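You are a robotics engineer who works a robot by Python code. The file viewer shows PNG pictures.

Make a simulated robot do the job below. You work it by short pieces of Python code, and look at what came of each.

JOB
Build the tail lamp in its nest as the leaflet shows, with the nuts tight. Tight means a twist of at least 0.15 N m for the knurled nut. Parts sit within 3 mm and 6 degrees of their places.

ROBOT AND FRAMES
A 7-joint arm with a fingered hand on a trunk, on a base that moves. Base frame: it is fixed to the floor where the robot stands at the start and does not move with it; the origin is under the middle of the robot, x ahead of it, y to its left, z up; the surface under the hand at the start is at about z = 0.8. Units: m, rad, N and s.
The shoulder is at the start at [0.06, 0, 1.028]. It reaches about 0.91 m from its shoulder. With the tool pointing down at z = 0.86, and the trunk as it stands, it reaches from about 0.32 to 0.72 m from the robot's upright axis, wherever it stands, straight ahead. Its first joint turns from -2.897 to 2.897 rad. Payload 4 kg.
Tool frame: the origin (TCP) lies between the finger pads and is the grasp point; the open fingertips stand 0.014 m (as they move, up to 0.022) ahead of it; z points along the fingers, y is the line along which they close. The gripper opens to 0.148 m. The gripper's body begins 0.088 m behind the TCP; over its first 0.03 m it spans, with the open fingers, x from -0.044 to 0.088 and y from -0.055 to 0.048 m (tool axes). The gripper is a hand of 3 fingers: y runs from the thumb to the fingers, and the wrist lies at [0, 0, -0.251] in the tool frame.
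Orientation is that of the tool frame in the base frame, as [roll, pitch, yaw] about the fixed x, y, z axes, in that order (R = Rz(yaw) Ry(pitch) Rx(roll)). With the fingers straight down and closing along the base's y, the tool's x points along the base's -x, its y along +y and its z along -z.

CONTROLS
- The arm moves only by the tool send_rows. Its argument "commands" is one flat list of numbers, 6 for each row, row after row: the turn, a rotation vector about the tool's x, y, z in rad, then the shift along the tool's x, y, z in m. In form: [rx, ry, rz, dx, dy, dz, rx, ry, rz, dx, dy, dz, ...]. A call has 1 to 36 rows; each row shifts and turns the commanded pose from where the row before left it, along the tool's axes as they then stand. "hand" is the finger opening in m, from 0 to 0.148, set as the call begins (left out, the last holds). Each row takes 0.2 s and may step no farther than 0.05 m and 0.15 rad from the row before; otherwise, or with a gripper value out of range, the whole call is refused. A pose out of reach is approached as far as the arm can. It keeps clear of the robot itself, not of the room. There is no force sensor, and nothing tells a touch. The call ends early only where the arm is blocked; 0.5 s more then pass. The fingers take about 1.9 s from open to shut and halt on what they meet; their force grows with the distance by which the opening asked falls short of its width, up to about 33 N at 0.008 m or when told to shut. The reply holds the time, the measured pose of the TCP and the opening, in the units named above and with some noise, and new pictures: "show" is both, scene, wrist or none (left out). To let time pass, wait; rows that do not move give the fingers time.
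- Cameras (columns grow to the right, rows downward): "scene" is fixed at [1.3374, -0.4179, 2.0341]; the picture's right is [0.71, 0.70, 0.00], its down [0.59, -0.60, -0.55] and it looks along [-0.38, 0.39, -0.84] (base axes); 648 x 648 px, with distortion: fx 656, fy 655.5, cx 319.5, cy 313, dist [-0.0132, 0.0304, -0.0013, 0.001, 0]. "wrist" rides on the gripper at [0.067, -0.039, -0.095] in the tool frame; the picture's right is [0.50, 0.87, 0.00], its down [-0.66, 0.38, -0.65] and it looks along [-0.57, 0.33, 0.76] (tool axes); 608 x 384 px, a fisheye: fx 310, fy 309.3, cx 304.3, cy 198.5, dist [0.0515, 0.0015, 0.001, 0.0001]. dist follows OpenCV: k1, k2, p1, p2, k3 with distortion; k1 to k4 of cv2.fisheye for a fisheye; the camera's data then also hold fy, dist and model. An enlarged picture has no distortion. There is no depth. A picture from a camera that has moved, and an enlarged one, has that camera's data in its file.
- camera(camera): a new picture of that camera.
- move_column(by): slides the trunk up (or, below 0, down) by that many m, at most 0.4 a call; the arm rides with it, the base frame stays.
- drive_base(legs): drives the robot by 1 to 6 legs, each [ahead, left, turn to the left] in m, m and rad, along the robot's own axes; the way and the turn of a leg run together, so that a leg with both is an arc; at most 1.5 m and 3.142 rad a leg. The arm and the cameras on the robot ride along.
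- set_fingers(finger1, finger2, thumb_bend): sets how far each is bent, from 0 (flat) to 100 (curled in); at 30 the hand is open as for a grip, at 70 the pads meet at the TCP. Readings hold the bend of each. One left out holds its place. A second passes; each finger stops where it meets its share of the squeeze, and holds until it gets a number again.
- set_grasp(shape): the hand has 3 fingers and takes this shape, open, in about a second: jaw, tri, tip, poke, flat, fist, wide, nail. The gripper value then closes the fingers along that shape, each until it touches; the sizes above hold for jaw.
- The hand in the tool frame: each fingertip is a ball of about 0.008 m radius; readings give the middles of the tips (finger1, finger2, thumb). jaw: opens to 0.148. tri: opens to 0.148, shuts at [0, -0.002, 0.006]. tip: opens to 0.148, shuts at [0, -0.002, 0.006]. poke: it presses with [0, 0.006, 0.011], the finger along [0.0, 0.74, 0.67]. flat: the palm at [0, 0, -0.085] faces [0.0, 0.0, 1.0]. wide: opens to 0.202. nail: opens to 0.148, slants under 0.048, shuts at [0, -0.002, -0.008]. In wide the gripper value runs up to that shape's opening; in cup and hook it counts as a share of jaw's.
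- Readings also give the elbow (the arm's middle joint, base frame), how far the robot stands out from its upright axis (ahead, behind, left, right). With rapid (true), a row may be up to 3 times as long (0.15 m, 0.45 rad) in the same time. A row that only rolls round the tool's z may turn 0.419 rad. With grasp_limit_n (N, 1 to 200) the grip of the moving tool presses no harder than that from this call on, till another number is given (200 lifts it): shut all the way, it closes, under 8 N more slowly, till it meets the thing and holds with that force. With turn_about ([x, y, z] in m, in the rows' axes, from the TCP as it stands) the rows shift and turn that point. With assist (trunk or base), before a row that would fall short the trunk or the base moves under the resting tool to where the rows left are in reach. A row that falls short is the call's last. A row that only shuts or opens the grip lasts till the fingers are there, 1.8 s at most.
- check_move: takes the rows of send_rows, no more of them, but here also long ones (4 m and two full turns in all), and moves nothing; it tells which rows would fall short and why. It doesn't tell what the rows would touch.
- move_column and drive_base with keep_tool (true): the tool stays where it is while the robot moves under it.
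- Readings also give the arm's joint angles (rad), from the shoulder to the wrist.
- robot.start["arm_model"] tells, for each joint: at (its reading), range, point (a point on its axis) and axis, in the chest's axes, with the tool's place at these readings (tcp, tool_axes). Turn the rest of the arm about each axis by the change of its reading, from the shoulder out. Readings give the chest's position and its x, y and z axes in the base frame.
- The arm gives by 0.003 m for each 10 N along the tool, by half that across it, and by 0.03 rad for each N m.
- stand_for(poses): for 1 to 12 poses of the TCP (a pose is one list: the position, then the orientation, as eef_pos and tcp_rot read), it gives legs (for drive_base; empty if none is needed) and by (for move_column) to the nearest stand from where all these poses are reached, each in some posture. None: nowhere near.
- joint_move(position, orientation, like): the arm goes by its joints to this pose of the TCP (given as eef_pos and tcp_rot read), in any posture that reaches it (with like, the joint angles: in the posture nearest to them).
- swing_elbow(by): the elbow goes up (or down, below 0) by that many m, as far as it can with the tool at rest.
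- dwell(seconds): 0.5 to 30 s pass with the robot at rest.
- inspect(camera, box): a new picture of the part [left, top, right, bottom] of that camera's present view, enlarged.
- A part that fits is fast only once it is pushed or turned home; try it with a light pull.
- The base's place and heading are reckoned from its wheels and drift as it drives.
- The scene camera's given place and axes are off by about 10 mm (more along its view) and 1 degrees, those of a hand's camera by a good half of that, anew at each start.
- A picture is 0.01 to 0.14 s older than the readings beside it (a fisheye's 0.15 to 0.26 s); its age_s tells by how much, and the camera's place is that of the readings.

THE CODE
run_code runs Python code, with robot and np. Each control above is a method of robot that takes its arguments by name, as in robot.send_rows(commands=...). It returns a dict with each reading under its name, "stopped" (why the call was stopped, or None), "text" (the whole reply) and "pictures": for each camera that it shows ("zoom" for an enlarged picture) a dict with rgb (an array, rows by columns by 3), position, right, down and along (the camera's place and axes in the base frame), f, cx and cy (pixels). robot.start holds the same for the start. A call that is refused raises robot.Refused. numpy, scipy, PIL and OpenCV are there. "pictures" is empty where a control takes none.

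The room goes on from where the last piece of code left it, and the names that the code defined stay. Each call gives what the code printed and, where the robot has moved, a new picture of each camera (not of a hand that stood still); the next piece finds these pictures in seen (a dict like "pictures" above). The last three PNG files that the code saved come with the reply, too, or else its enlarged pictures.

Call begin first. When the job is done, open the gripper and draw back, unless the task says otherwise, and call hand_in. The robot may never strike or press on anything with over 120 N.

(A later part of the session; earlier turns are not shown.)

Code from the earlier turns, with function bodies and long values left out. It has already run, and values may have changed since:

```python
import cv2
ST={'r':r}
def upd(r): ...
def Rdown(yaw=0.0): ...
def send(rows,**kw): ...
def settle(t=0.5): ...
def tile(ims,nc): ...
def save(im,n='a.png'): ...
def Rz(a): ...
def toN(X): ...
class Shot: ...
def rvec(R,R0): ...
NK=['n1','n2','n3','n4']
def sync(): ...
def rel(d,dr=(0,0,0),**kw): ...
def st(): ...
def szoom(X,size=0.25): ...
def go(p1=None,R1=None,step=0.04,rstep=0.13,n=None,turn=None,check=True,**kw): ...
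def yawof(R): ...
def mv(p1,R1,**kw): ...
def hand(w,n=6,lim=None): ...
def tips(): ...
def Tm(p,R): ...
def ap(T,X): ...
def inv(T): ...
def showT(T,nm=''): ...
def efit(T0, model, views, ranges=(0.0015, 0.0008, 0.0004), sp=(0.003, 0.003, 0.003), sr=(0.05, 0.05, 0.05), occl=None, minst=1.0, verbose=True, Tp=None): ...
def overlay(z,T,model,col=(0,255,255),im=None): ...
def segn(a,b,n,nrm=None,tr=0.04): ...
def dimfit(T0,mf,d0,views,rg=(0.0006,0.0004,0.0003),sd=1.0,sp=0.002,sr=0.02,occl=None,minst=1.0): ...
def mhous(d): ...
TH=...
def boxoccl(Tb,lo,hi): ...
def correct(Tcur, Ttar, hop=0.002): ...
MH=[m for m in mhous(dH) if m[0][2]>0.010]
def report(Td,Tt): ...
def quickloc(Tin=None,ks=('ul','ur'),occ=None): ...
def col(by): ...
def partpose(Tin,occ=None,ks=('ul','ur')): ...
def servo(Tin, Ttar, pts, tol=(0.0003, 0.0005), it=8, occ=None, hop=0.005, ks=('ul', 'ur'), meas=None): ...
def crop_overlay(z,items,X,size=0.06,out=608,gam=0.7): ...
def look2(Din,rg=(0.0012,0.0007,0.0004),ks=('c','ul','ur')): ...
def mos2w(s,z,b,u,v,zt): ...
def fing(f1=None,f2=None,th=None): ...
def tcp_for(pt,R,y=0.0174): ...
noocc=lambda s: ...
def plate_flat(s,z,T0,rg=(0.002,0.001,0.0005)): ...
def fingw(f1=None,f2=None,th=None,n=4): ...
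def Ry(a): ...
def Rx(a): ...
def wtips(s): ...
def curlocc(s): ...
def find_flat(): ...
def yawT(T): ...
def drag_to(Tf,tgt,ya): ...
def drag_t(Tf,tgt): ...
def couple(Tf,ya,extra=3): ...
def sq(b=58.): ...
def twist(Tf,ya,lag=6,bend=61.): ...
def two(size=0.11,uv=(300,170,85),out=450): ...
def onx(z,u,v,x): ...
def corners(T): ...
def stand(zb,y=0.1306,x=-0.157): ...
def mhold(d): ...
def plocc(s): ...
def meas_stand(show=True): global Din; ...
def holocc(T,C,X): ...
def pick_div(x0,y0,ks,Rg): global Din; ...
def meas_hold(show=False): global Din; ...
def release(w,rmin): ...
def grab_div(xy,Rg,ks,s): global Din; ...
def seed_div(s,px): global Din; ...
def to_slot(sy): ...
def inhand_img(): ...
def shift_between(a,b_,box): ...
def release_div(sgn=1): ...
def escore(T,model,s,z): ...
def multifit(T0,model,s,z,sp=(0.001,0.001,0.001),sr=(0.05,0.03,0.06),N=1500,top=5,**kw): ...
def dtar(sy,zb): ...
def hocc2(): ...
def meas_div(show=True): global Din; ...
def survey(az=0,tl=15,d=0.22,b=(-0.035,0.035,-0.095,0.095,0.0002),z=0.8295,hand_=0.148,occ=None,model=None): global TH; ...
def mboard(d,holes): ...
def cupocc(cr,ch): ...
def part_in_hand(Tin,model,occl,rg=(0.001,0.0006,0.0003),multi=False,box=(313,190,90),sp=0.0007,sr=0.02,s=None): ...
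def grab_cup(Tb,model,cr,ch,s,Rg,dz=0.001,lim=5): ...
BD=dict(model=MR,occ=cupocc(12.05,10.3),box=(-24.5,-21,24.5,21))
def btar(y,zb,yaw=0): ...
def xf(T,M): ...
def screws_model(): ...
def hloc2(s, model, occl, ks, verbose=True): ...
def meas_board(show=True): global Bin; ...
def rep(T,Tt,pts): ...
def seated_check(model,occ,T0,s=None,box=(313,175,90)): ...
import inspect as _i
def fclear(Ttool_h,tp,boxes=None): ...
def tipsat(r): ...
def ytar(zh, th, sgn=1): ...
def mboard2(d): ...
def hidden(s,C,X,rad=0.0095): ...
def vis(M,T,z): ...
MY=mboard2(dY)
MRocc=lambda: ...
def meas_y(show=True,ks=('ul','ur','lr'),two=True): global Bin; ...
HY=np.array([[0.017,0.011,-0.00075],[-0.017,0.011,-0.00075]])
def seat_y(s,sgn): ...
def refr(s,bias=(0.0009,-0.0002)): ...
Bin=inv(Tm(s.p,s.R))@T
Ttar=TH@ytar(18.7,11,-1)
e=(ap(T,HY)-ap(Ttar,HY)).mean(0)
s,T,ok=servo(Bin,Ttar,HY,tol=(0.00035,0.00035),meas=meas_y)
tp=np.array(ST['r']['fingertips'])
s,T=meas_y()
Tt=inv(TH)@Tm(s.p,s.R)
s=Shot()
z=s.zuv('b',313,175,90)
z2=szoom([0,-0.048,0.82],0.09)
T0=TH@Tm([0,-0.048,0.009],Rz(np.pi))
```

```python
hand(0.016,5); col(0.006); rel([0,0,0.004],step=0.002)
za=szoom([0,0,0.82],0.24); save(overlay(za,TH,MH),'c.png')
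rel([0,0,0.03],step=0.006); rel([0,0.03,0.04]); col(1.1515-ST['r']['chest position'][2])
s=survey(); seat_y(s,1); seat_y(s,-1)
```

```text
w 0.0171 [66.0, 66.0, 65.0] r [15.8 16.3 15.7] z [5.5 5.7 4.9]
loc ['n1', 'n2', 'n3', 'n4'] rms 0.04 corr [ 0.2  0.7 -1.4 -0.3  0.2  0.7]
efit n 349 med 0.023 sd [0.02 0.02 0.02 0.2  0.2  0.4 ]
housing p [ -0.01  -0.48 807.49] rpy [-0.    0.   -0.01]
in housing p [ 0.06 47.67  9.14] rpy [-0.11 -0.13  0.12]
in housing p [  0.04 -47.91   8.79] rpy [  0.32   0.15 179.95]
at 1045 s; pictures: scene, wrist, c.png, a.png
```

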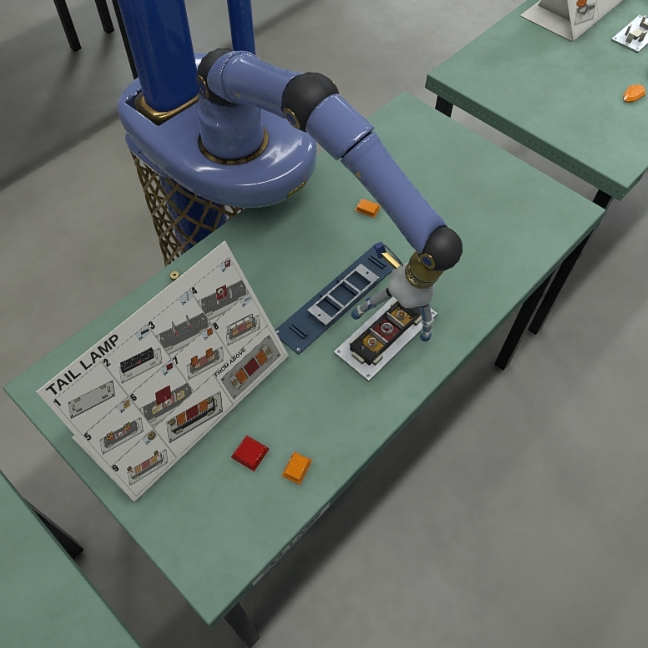

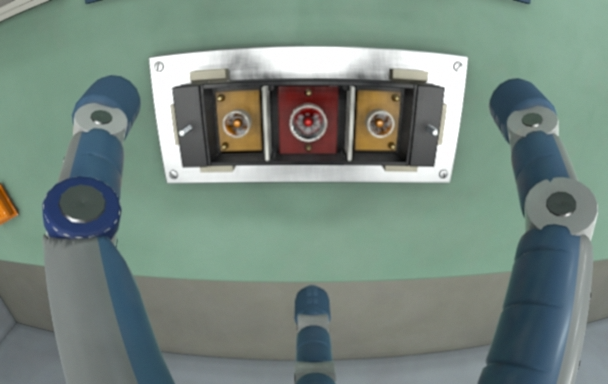

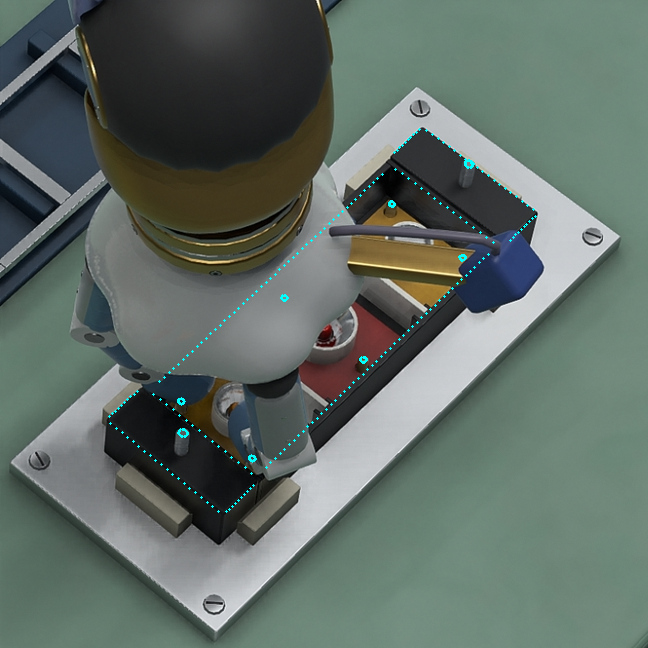

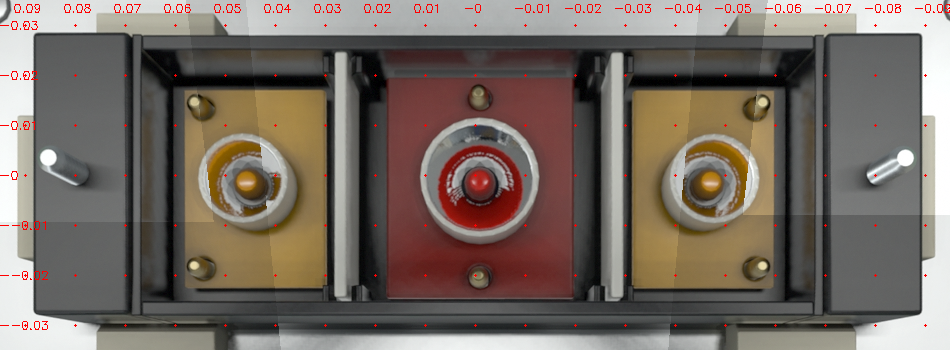

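```python
ims=[]
for b in [(135,370,200,435),(175,330,240,395),(212,295,272,355),(160,385,228,453),(215,335,285,405),(115,432,175,492)]:
    ims.append(robot.inspect(camera='scene',box=list(b))['pictures']['zoom']['rgb'])
save(tile([cv2.resize(i,(560,560),interpolation=cv2.INTER_AREA) for i in ims],3))
```

```text
at 1045 s; pictures: a.png
```

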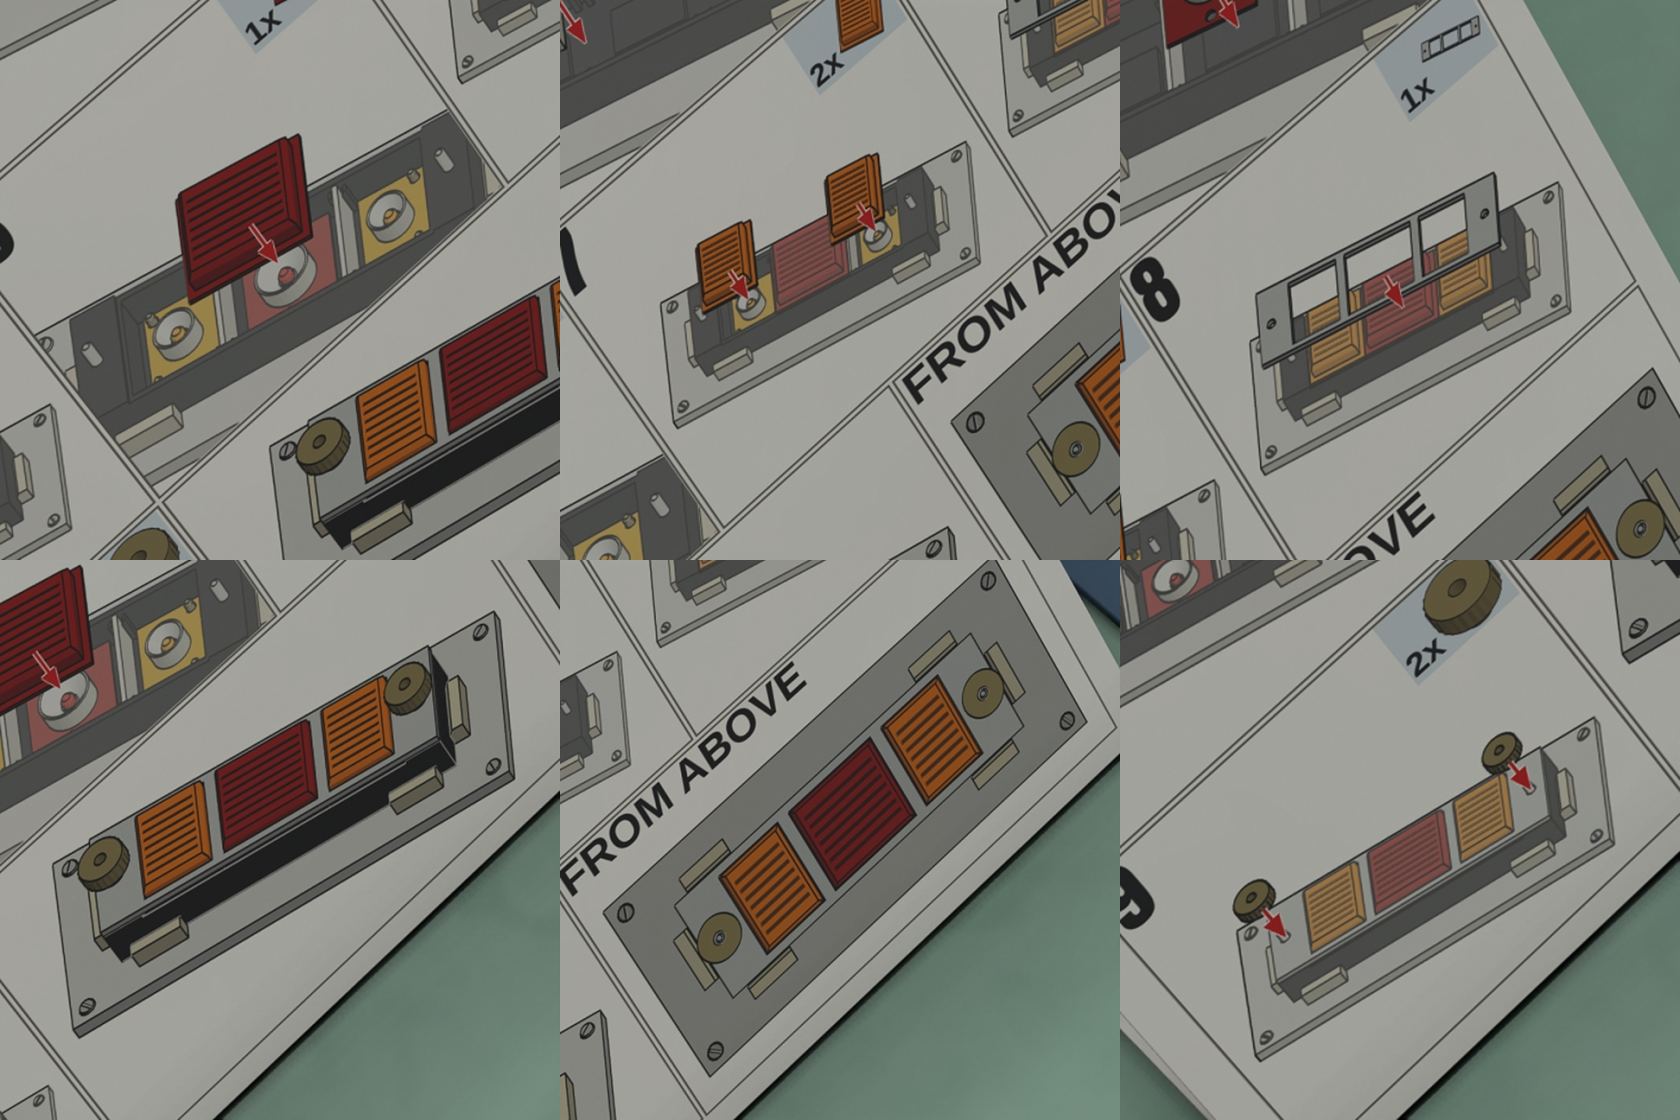

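```python
go(np.array([-0.01,0.06,0.98]),Rdown(0),hand=0.1); st(); print(ST['r']['elbow'])
upd(robot.drive_base(legs=[[0.008,-0.22,0]])); sync(); print(ST['r']['robot x, y, heading'],ST['r']['stopped']); 
go(np.array([0.0,-0.02,0.96]),Rdown(0)); settle()
s=Shot().locate(NK+['r1','r2','r3','r4'],search=0.012); refr(s); st(); print(toN(ST['r']['elbow']))
save(s.w['rgb'][::4,::4])
```

```text
t 1046.1 p [ -8.5  60.7 978. ] err [ 1.5  0.7 -2. ] [-4. -2. -1.] w 0.0998 q [0.23, 0.696, 0.38, 1.543, -0.298, 0.958, -1.349] chest 1.1498
[0.6298, 0.2297, 1.387]
[0.341, 0.0521, 0.003] None
loc ['n3', 'n4', 'r2', 'r3'] rms 0.06 corr [ 0.9  0.   0.1 -0.2  1.1  0.6]
FR {'O': array([0.92000184, 0.22299677, 0.        ]), 'a': np.float64(0.019328128471368833)} check [-0.9  0.2 -0.1]
t 1050.1 p [  0.3 -20.3 960.5] err [0. 0. 0.] [0. 0. 0.] w 0.1005 q [-0.045, 0.789, 0.374, 1.433, -0.319, 0.981, -1.093] chest 1.1504
[-0.25861052 -0.1428253   1.3639    ]
at 1050 s; pictures: scene, wrist, a.png
```

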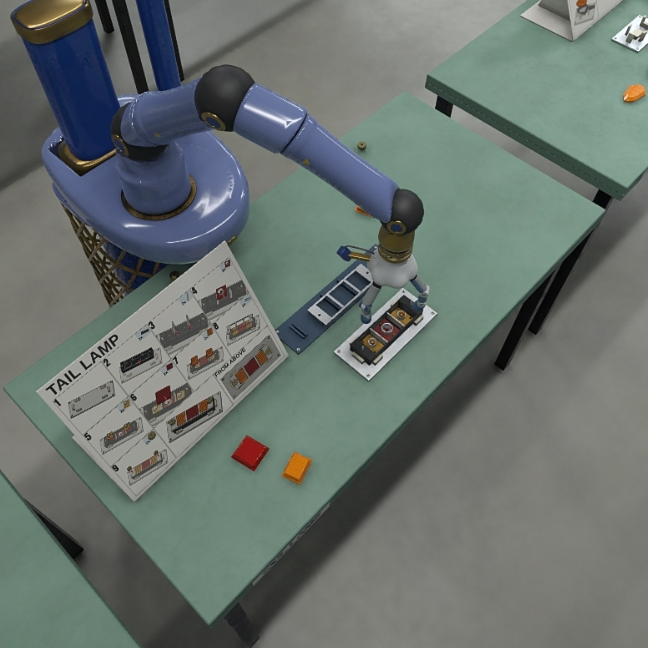

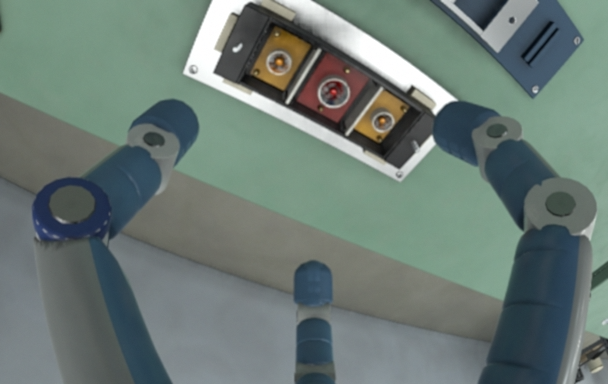

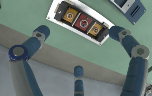

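```python
Rg=Rdown(np.radians(13))
go(np.array([0.02,-0.36,0.96]),Rg); print(toN(ST['r']['elbow'])); go(np.array([-0.005,-0.385,0.87]),Rg); settle(); st(); print(toN(ST['r']['elbow']))
s=Shot(); s.zoom('b',[-0.014,-0.391,0.806],0.095); s.zoom('o',[0.073,-0.348,0.806],0.08); z2=szoom([-0.014,-0.391,0.806],0.1); z2['wr']=False
save(tile([s.z['b']['rgb'],s.z['o']['rgb'],crop_overlay(z2,[],[-0.014,-0.391,0.806],0.1)],3))
```

```text
[-0.27525635 -0.30543396  1.3329    ]
t 1054.0 p [  -4.5 -385.3  870.4] err [ 0.5 -0.3  0.4] [-2.  8. -1.] w 0.1005 q [0.6, 1.009, 0.356, 1.319, -0.394, 0.89, -1.96] chest 1.1504
[-0.26731545 -0.32409092  1.3003    ]
at 1055 s; pictures: scene, wrist, a.png
```

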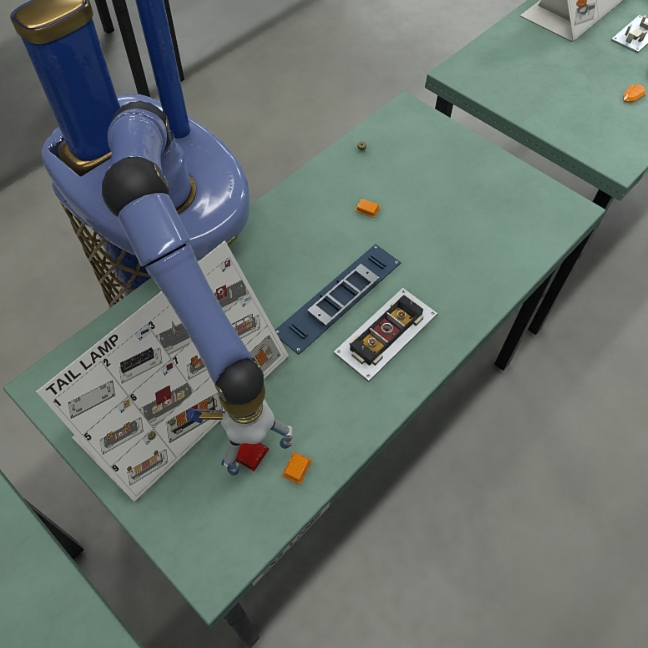

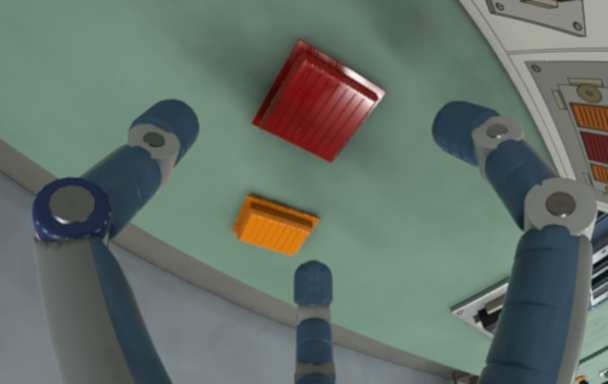

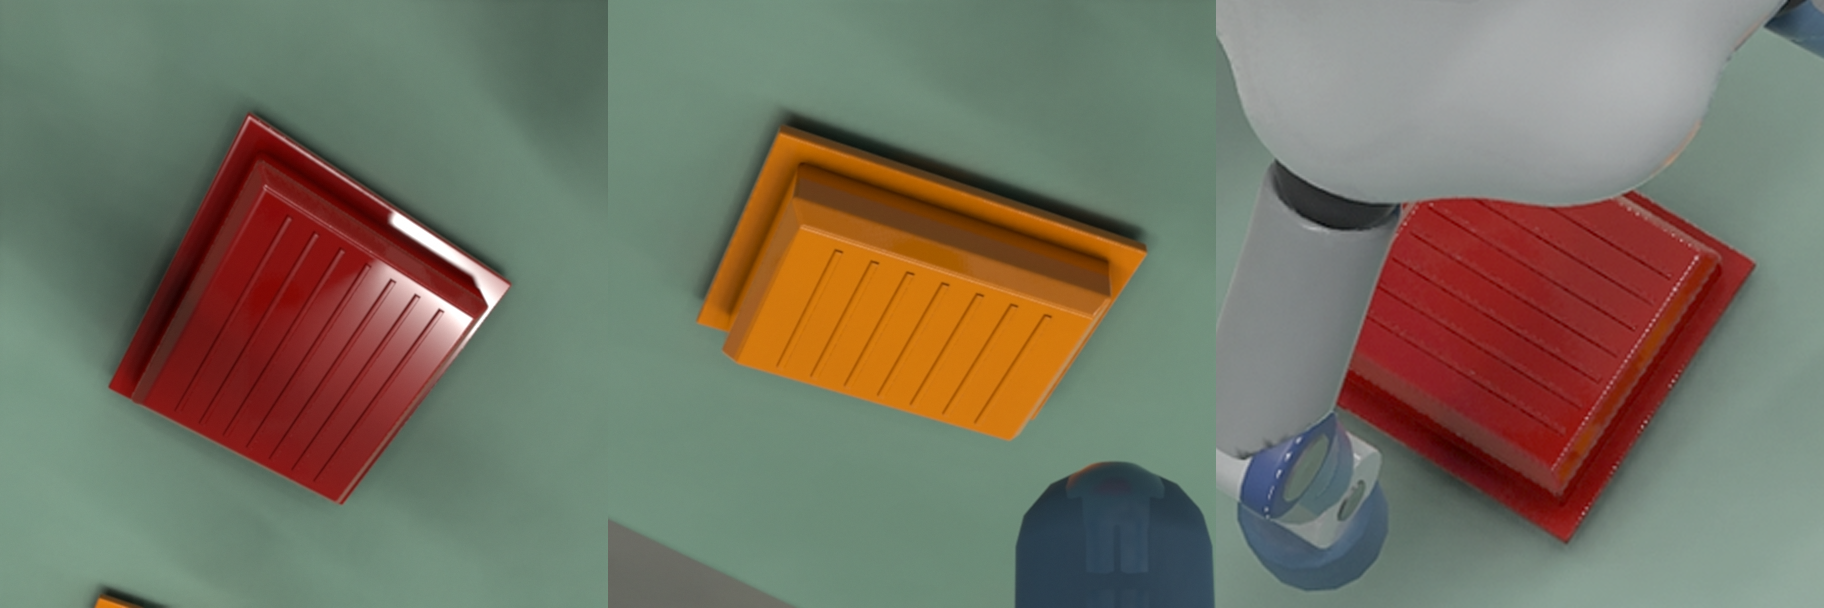

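```python
def rectn(a,b,z,mode,st=1.5):
    M=[]
    for sx in [-1,1]:
        for p0,p1,n in [((sx*a,-b,z),(sx*a,b,z),(sx,0,0)),((-a,sx*b,z),(a,sx*b,z),(0,sx,0))]:
            M+=segn(p0,p1,24,None if mode==0 else tuple(mode*np.array(n)),tr=0.04)
    return M
def mlens(d):
    a,b,t,ba,bb,h1,ta,tb,h2=d
    return rectn(a,b,0,0)+rectn(a,b,-t,1)+rectn(ba,bb,0,1)+rectn(ba,bb,h1,0)+rectn(ta,tb,h2,0)
def lensocc(d):
    a,b,t,ba,bb,h1,ta,tb,h2=d
    def f(T,C,Xw): return boxoccl(T,(-ba+.3,-bb+.3,0.3),(ba-.3,bb-.3,h1-.3))(T,C,Xw)|boxoccl(T,(-ta+.3,-tb+.3,0.3),(ta-.3,tb-.3,h2-.3))(T,C,Xw)
    return f
def visl(M,T,z,d):
    M=vis(M,T,z); o=lensocc(d)(T,z['position'],ap(T,np.array([m[0] for m in M]))); return [m for m,k in zip(M,o) if not k]
dL=np.array([27,27,1.6,23,23.5,7,21,21.5,10.5]); dA=np.array([27,19.75,1.6,23,16,7,21,14,10.5])
T0=Tm([-0.014,-0.391,0.803],Rz(np.radians(-77)))
TL=multifit(T0,mlens(dL),s,s.z['b'],sp=(0.002,0.002,0.0002),sr=(0.001,0.001,0.04),occl=lensocc(dL)); showT(TL,'red')
T0=Tm([0.073,-0.348,0.803],Rz(np.radians(110)))
TA=multifit(T0,mlens(dA),s,s.z['o'],sp=(0.002,0.002,0.0002),sr=(0.001,0.001,0.15),N=3000,occl=lensocc(dA)); showT(TA,'amber')
save(tile([overlay(s.z['b'],TL,visl(mlens(dL),TL,s.z['b'],dL)),overlay(s.z['o'],TA,visl(mlens(dA),TA,s.z['o'],dA)),crop_overlay(z2,[(TL,visl(mlens(dL),TL,z2,dL))],[-0.014,-0.391,0.806],0.1)],3))
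```

```text
scores [7.15, 7.07, 7.07, 7.07, 7.03]
red p [ -13.58 -389.82  803.73] rpy [  0.02   0.03 -77.27]
scores [6.79, 6.78, 6.78, 6.77, 6.76]
amber p [  73.54 -348.08  803.62] rpy [ -0.01  -0.04 108.47]
at 1055 s; pictures: a.png
```

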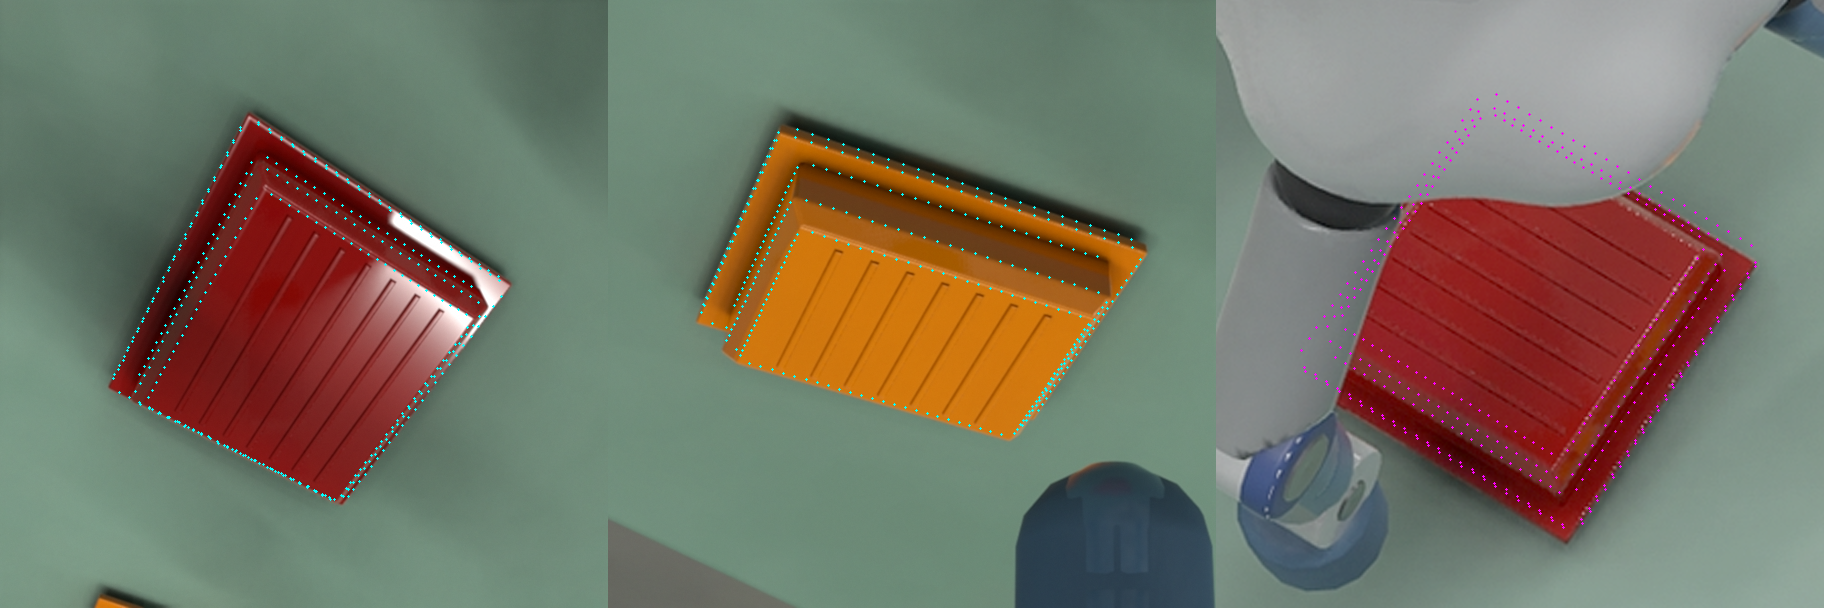

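```python
sA=s
mv(np.array([0.035,-0.365,0.885]),Rdown(np.radians(-130))); settle(); st()
s=Shot(); s.zoom('b',TL[:3,3]+[0,0,0.004],0.09); s.zoom('o',TA[:3,3]+[0,0,0.004],0.08); sB=s
res={}
for nm,k,T0,d in [('red','b',TL,dL),('amber','o',TA,dA)]:
    for q in [sA,sB]:
        T=multifit(T0,mlens(d),q,q.z[k],sp=(0.001,0.001,0.0003),sr=(0.001,0.001,0.01),N=500,occl=lensocc(d))
        T,dd=dimfit(T,mlens,d,[(q,q.z[k])],rg=(0.0009,0.0006,0.0004,0.0003),sd=0.5,sp=np.array([0.001,0.001,0.0004]),sr=0.003,occl=lensocc(d)); showT(T,nm); res[nm,q is sB]=(T,dd)
save(tile([overlay(q.z[k],res[nm,q is sB][0],visl(mlens(res[nm,q is sB][1]),res[nm,q is sB][0],q.z[k],res[nm,q is sB][1])) for nm,k in [('red','b'),('amber','o')] for q in [sA,sB]],2))
```

```text
t 1059.5 p [  34.9 -365.3  884.3] err [-0.1 -0.3 -0.7] [0. 0. 2.] w 0.1005 q [0.236, 1.042, -0.178, 1.147, 0.188, 0.969, 0.244] chest 1.1504
scores [7.18, 7.17, 7.16, 7.16, 7.14]
dimfit n 356 d [26.97 26.94  1.31 23.02 24.02  5.54 21.15 21.56 10.14] sd [0.07 0.08 0.32 0.08 0.07 0.12 0.07 0.07 0.12]
red p [ -13.6  -389.95  804.18] rpy [  0.01   0.17 -77.23]
scores [6.55, 6.54, 6.53, 6.52, 6.48]
dimfit n 301 d [27.01 27.32  1.32 22.99 23.83  6.68 20.8  21.61 10.2 ] sd [0.09 0.08 0.13 0.08 0.07 0.11 0.06 0.06 0.11]
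red p [ -14.09 -390.17  804.68] rpy [ -0.07   0.01 -77.19]
scores [6.7, 6.69, 6.68, 6.67, 6.64]
dimfit n 339 d [26.8  20.06  1.66 22.68 16.43  7.22 21.21 14.22 10.42] sd [0.07 0.1  0.08 0.06 0.1  0.08 0.06 0.07 0.08]
amber p [  73.49 -348.47  804.14] rpy [  0.01  -0.12 108.47]
scores [6.49, 6.49, 6.48, 6.48, 6.47]
dimfit n 335 d [26.84 20.02  0.5  23.19 16.74  6.61 21.02 14.47 10.43] sd [0.07 0.05 0.24 0.07 0.05 0.11 0.07 0.04 0.12]
amber p [  73.03 -348.69  803.96] rpy [  0.18  -0.01 108.57]
at 1060 s; pictures: scene, wrist, a.png
```

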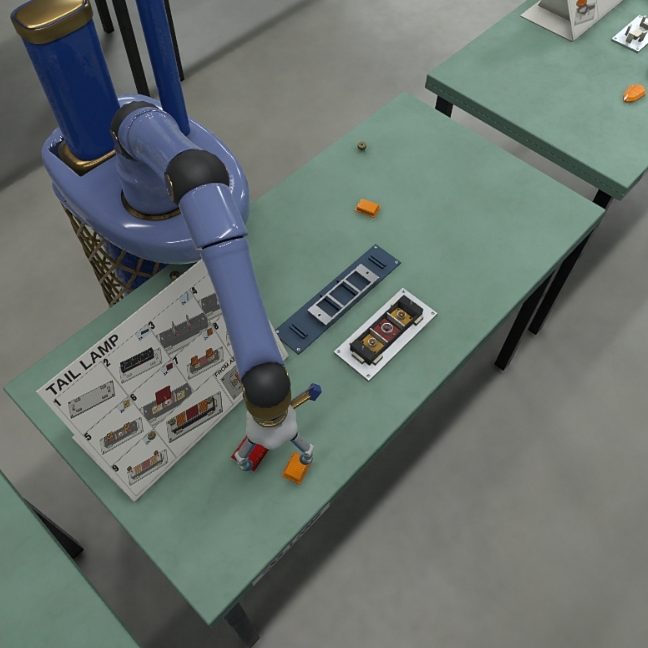

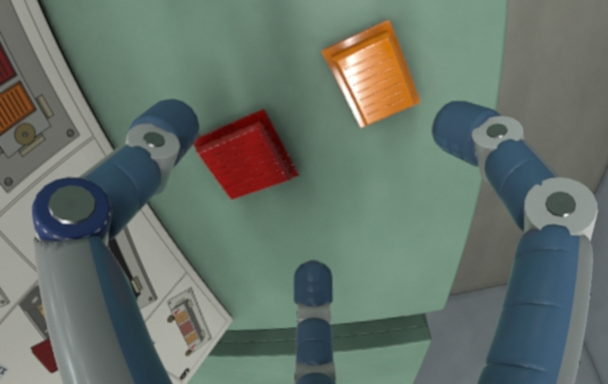

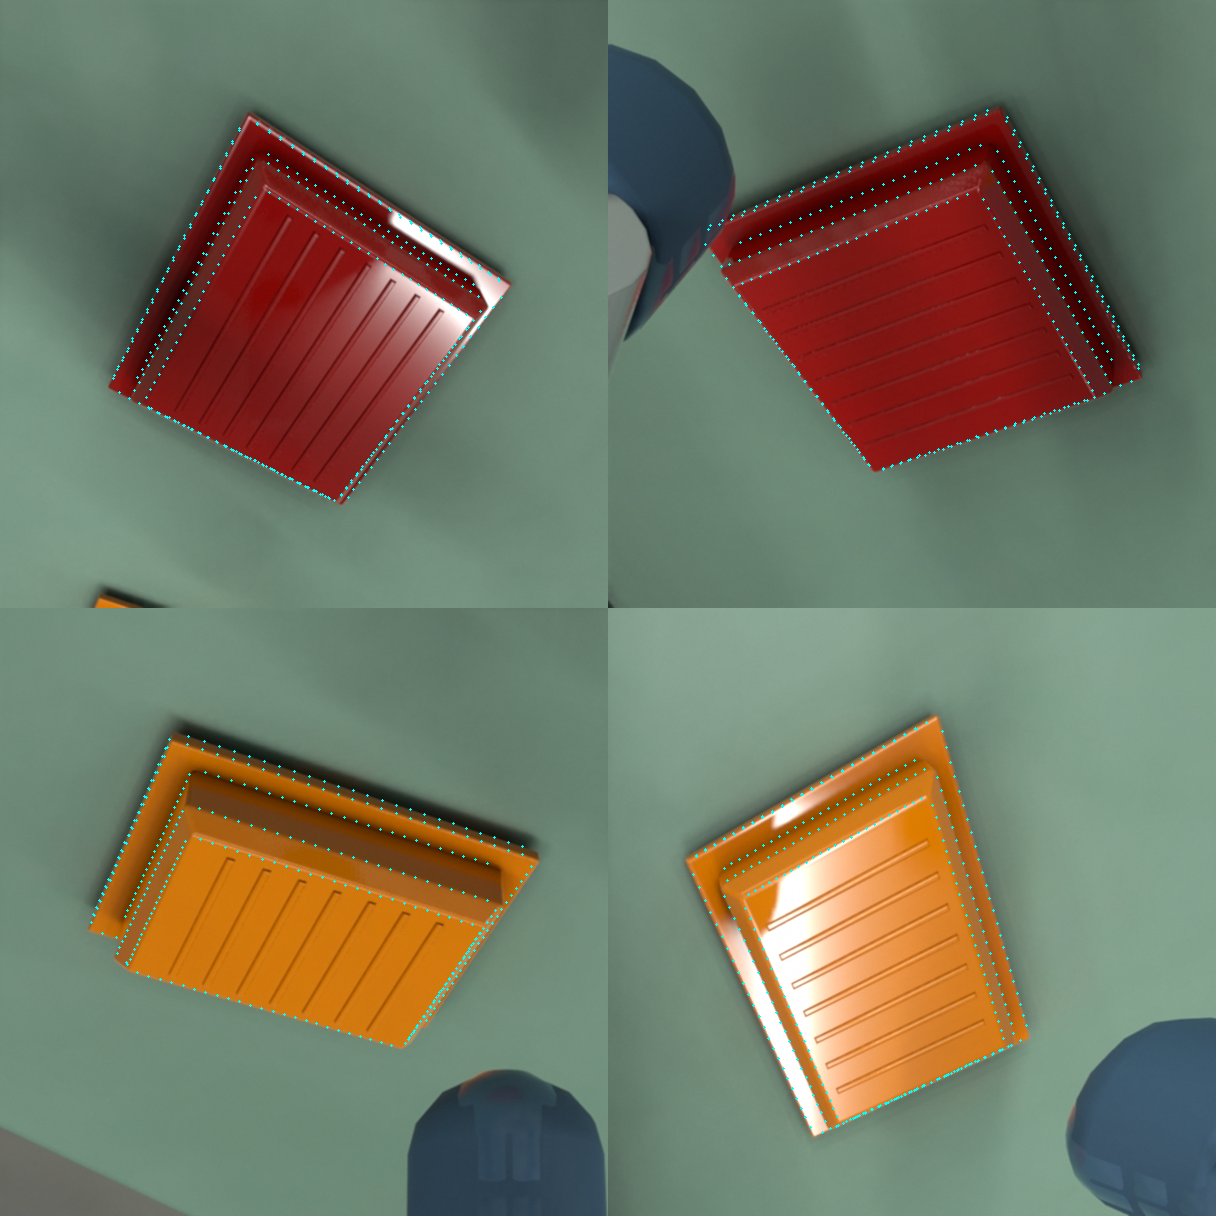

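```python
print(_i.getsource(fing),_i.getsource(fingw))
dL=np.array([27,27.1,1.6,23,23.9,6.9,21,21.7,10.3]); dA=np.array([26.9,20.0,1.6,23,16.7,6.9,21,14.5,10.3]); ML=mlens(dL); MA=mlens(dA)
TL=Tm([-0.0138,-0.390,0.8041],Rz(np.radians(-77.2))); TA=Tm([0.0733,-0.3486,0.8041],Rz(np.radians(108.5)))
Lin0=Tm([0,-0.029,0.0135],(Rdown(np.pi/2)).T)   # lens in the tool frame: tool y along lens -x
Tt=TL@inv(Lin0); showT(Tt,'tool'); print(np.degrees(yawof(Tt[:3,:3])))
mv(Tt[:3,3]+[0,0,0.05],Tt[:3,:3],hand=0.0,grasp_limit_n=5); send([[0]*6]*6); tips()
for i in range(3):
    upd(robot.set_fingers(finger1=69,finger2=69,thumb_bend=40)); tips()
```

```text
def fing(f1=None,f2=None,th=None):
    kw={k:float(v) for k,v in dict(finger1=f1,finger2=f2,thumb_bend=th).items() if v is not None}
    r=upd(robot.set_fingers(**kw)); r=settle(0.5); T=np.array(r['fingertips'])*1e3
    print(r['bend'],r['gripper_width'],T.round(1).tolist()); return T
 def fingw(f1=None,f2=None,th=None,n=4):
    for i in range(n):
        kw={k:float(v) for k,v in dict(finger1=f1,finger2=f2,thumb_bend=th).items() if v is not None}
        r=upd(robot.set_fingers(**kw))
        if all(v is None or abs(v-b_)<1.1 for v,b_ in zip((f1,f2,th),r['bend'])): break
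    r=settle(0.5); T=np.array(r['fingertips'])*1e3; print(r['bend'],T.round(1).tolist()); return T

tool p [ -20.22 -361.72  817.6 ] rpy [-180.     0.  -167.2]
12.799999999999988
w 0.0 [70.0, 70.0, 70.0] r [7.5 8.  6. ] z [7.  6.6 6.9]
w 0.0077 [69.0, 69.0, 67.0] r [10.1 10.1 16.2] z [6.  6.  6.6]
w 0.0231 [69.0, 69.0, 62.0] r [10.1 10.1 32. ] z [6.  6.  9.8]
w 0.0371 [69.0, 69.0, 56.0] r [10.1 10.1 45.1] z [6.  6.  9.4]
at 1069 s; pictures: scene, wrist
```

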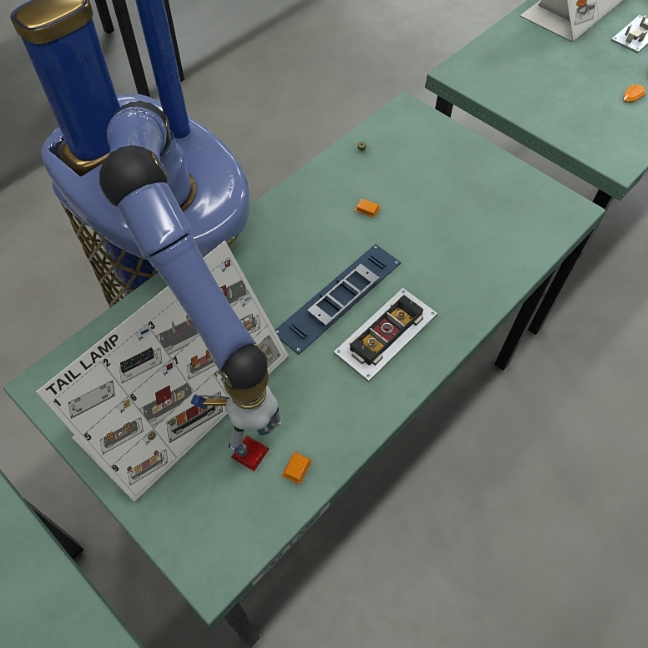

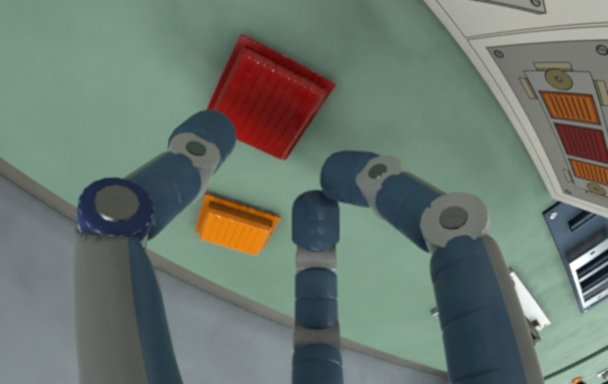

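```python
for b in [53,51,49,47,45]:
    fingw(th=b,n=3)
```

```text
[69.0, 69.0, 53.0] [[8.8, 5.0, 6.0], [-8.9, 4.8, 6.0], [0.0, -39.7, 6.0]]
[69.0, 69.0, 51.0] [[8.8, 5.0, 6.0], [-8.9, 4.8, 6.0], [0.0, -43.5, 6.3]]
[69.0, 69.0, 49.0] [[8.8, 5.0, 6.0], [-8.9, 4.8, 6.0], [-0.4, -46.3, 6.2]]
[69.0, 69.0, 47.0] [[8.8, 5.0, 6.0], [-8.9, 4.8, 6.0], [0.5, -51.3, 5.1]]
[69.0, 69.0, 45.0] [[8.8, 5.0, 6.0], [-8.9, 4.8, 6.0], [-0.5, -54.5, 5.9]]
at 1077 s; pictures: scene, wrist
```

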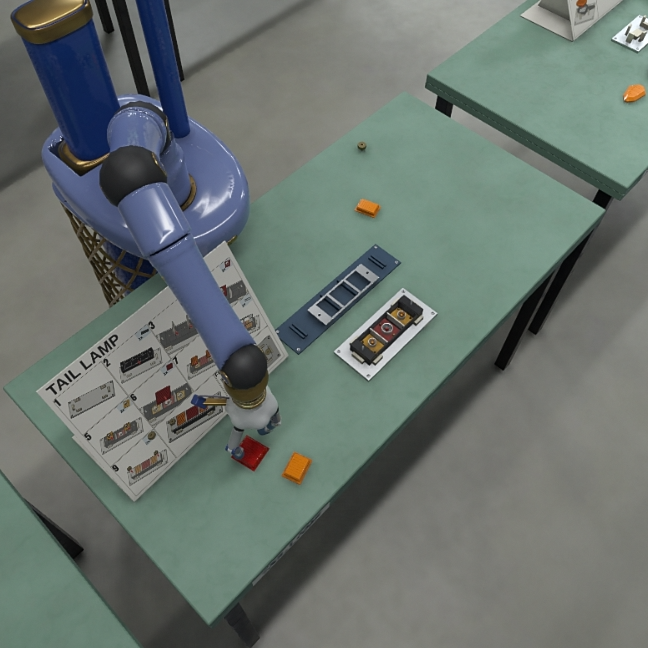

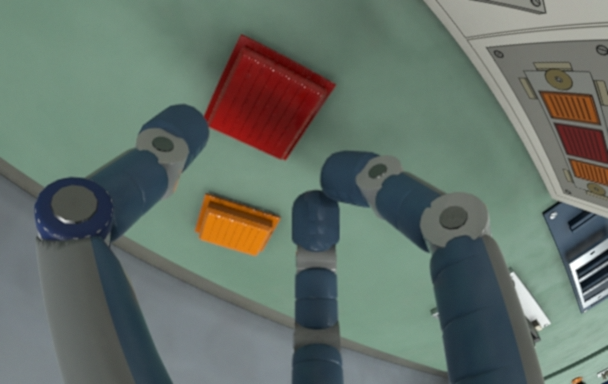

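```python
fingw(th=41)
def lens_fit(Tw,M,d,table=True,box=None,s=None,sp=0.0015,sr=0.02,rg=(0.0012,0.0007,0.0004)):
    s=s or Shot(); s.zoom('b',Tw[:3,3]+[0,0,0.004],0.09); z=s.z['b']
    T=efit(Tw,M,[(s,z)],ranges=rg,sp=(sp,sp,0.0006 if table else sp),sr=(0.003,0.003,sr) if table else (sr,)*3,occl=lensocc(d),verbose=False)
    Tin=inv(Tm(s.p,s.R))@T; showT(Tin,'lens in tool'); return s,z,T,Tin
Lin0=Tm([0,-0.028,0.0135],(Rdown(np.pi/2)).T)
Tt=TL@inv(Lin0); go(Tt[:3,3]+[0,0,0.018],Tt[:3,:3],step=0.015); settle()
s,z,TL,Tin=lens_fit(TL,ML,dL)
Tt=TL@inv(Lin0); rel(Tt[:3,3]-s.p+[0,0,0.008],dr=rvec(Tt[:3,:3],s.R),step=0.005); settle()
s,z,TL,Tin=lens_fit(TL,ML,dL)
save(tile([overlay(z,TL,visl(ML,TL,z,dL)),szoom(TL[:3,3],0.12)['rgb']],2))
```

```text
[69.0, 69.0, 42.0] [[8.8, 5.0, 6.0], [-8.9, 4.8, 6.0], [-0.4, -63.1, 5.8]]
lens in tool p [ -1.08 -29.45  30.25] rpy [-179.68    0.12  -89.75]
lens in tool p [  0.46 -27.69  21.15] rpy [179.68   0.04 -90.04]
at 1082 s; pictures: scene, wrist, a.png
```

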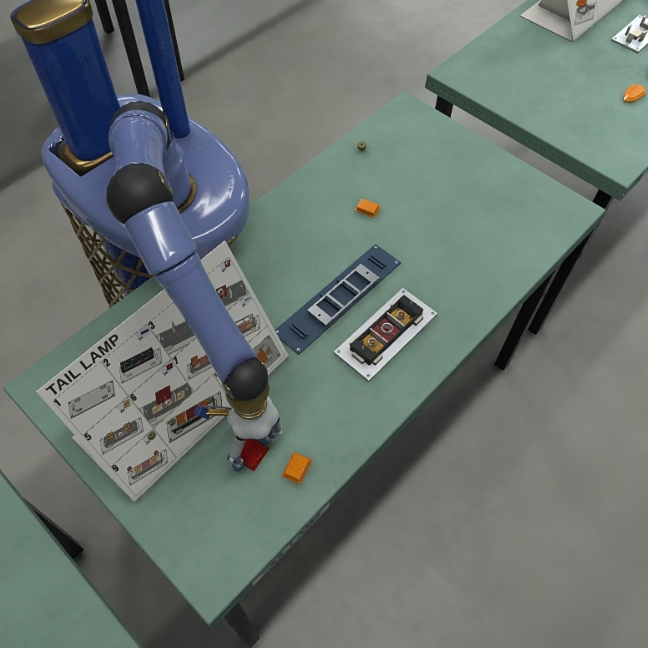

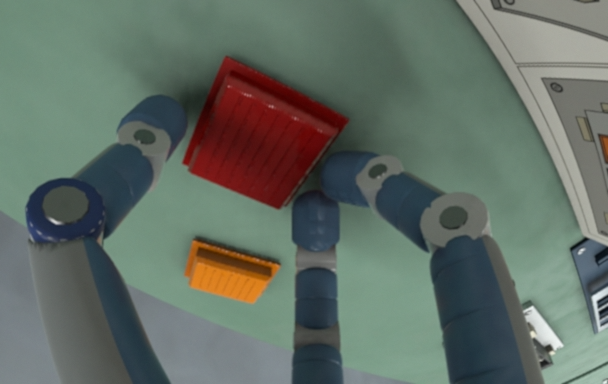

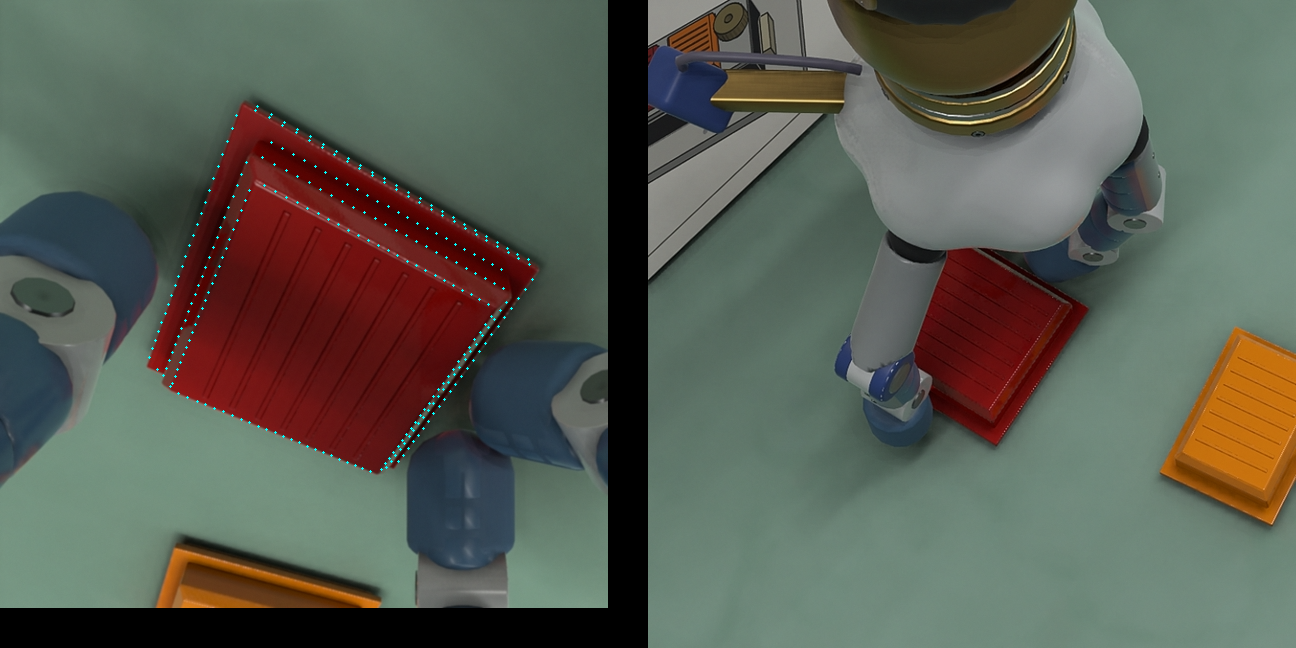

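```python
rel([0,0,-0.008],step=0.003); settle(); st()
s,z,TL,Tin=lens_fit(TL,ML,dL)
fing(th=45); fing(th=48); fing(th=50)
s,z,TL,Tin=lens_fit(TL,ML,dL,rg=(0.003,0.0015,0.0007,0.0004),sp=0.003); st()
save(tile([overlay(z,TL,visl(ML,TL,z,dL)),szoom(TL[:3,3],0.12)['rgb']],2))
```

```text
t 1083.5 p [ -19.2 -363.9  819.2] err [-0.5 -0.1  0.4] [ 2.  3. -1.] w 0.0538 q [0.581, 1.058, 0.342, 1.419, -0.445, 0.74, -1.878] chest 1.1504
lens in tool p [  0.93 -27.45  13.26] rpy [179.63  -0.03 -90.11]
[68.0, 69.0, 45.0] 0.0468 [[10.4, 6.3, 5.9], [-10.1, 5.2, 6.2], [-0.3, -55.2, 6.2]]
[68.0, 68.0, 46.0] 0.0454 [[8.9, 6.4, 7.0], [-9.2, 7.1, 5.9], [-0.2, -52.4, 7.0]]
[68.0, 68.0, 45.0] 0.0464 [[9.5, 5.6, 7.2], [-8.9, 5.1, 6.6], [0.3, -54.9, 6.0]]
lens in tool p [  0.72 -25.66  12.57] rpy [179.58   0.07 -89.64]
t 1089.0 p [ -19.2 -363.9  819.1] err [-0.5 -0.1  0.3] [ 2.  3. -1.] w 0.0464 q [0.581, 1.058, 0.342, 1.419, -0.443, 0.74, -1.878] chest 1.1504
at 1089 s; pictures: scene, wrist, a.png
```

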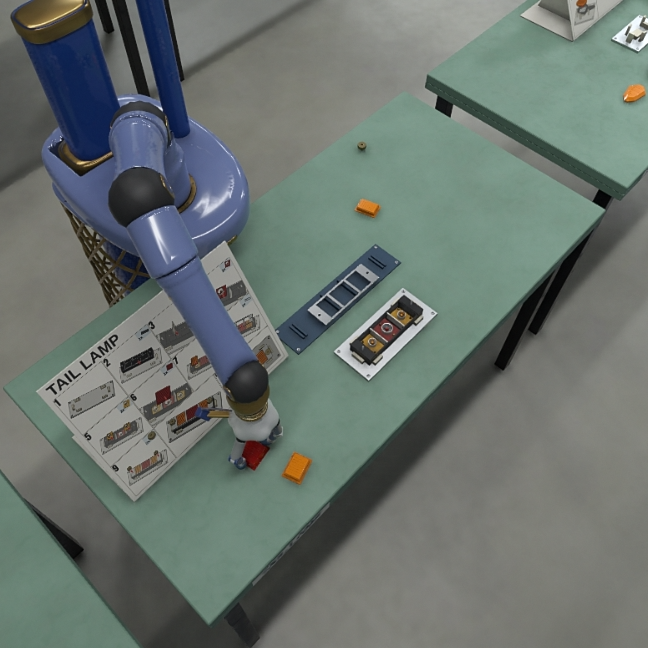

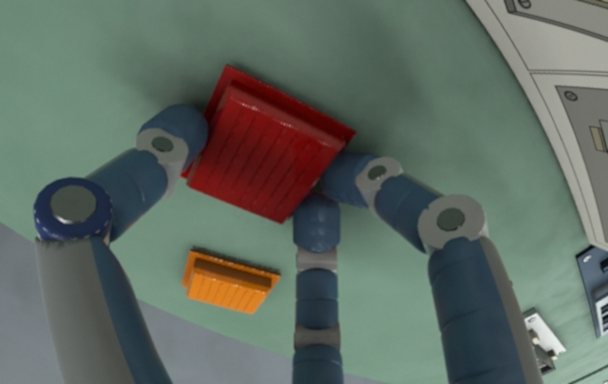

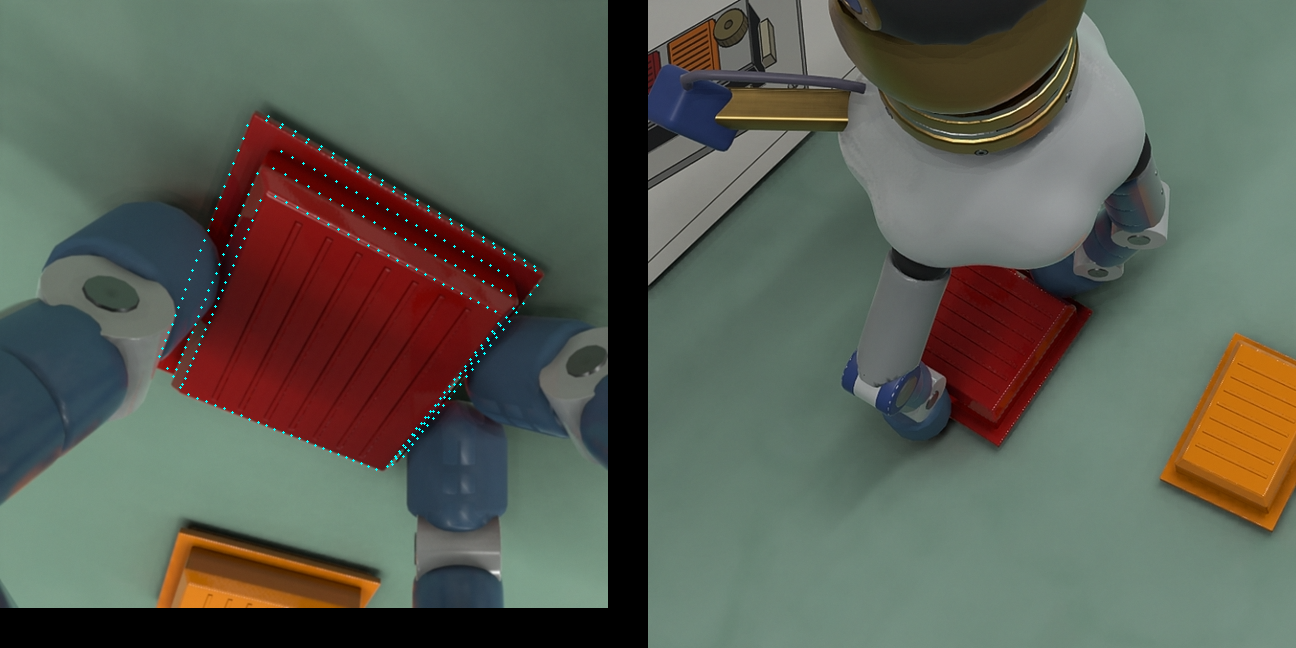

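```python
Lin=Tin; rel([0,0,0.015],step=0.004); settle(1.0); tips()
s=Shot(); s,z,T,Lin=lens_fit(Tm(s.p,s.R)@Lin,ML,dL,table=False,s=s,rg=(0.002,0.001,0.0006,0.0004),sp=0.0015,sr=0.03)
save(tile([overlay(z,T,visl(ML,T,z,dL)),szoom(T[:3,3],0.12)['rgb']],2))
```

```text
w 0.0464 [68.0, 68.0, 45.0] r [11.  10.3 54.9] z [7.2 6.6 6. ]
lens in tool p [  0.93 -25.76  12.28] rpy [179.16   0.82 -89.5 ]
at 1092 s; pictures: scene, wrist, a.png
```

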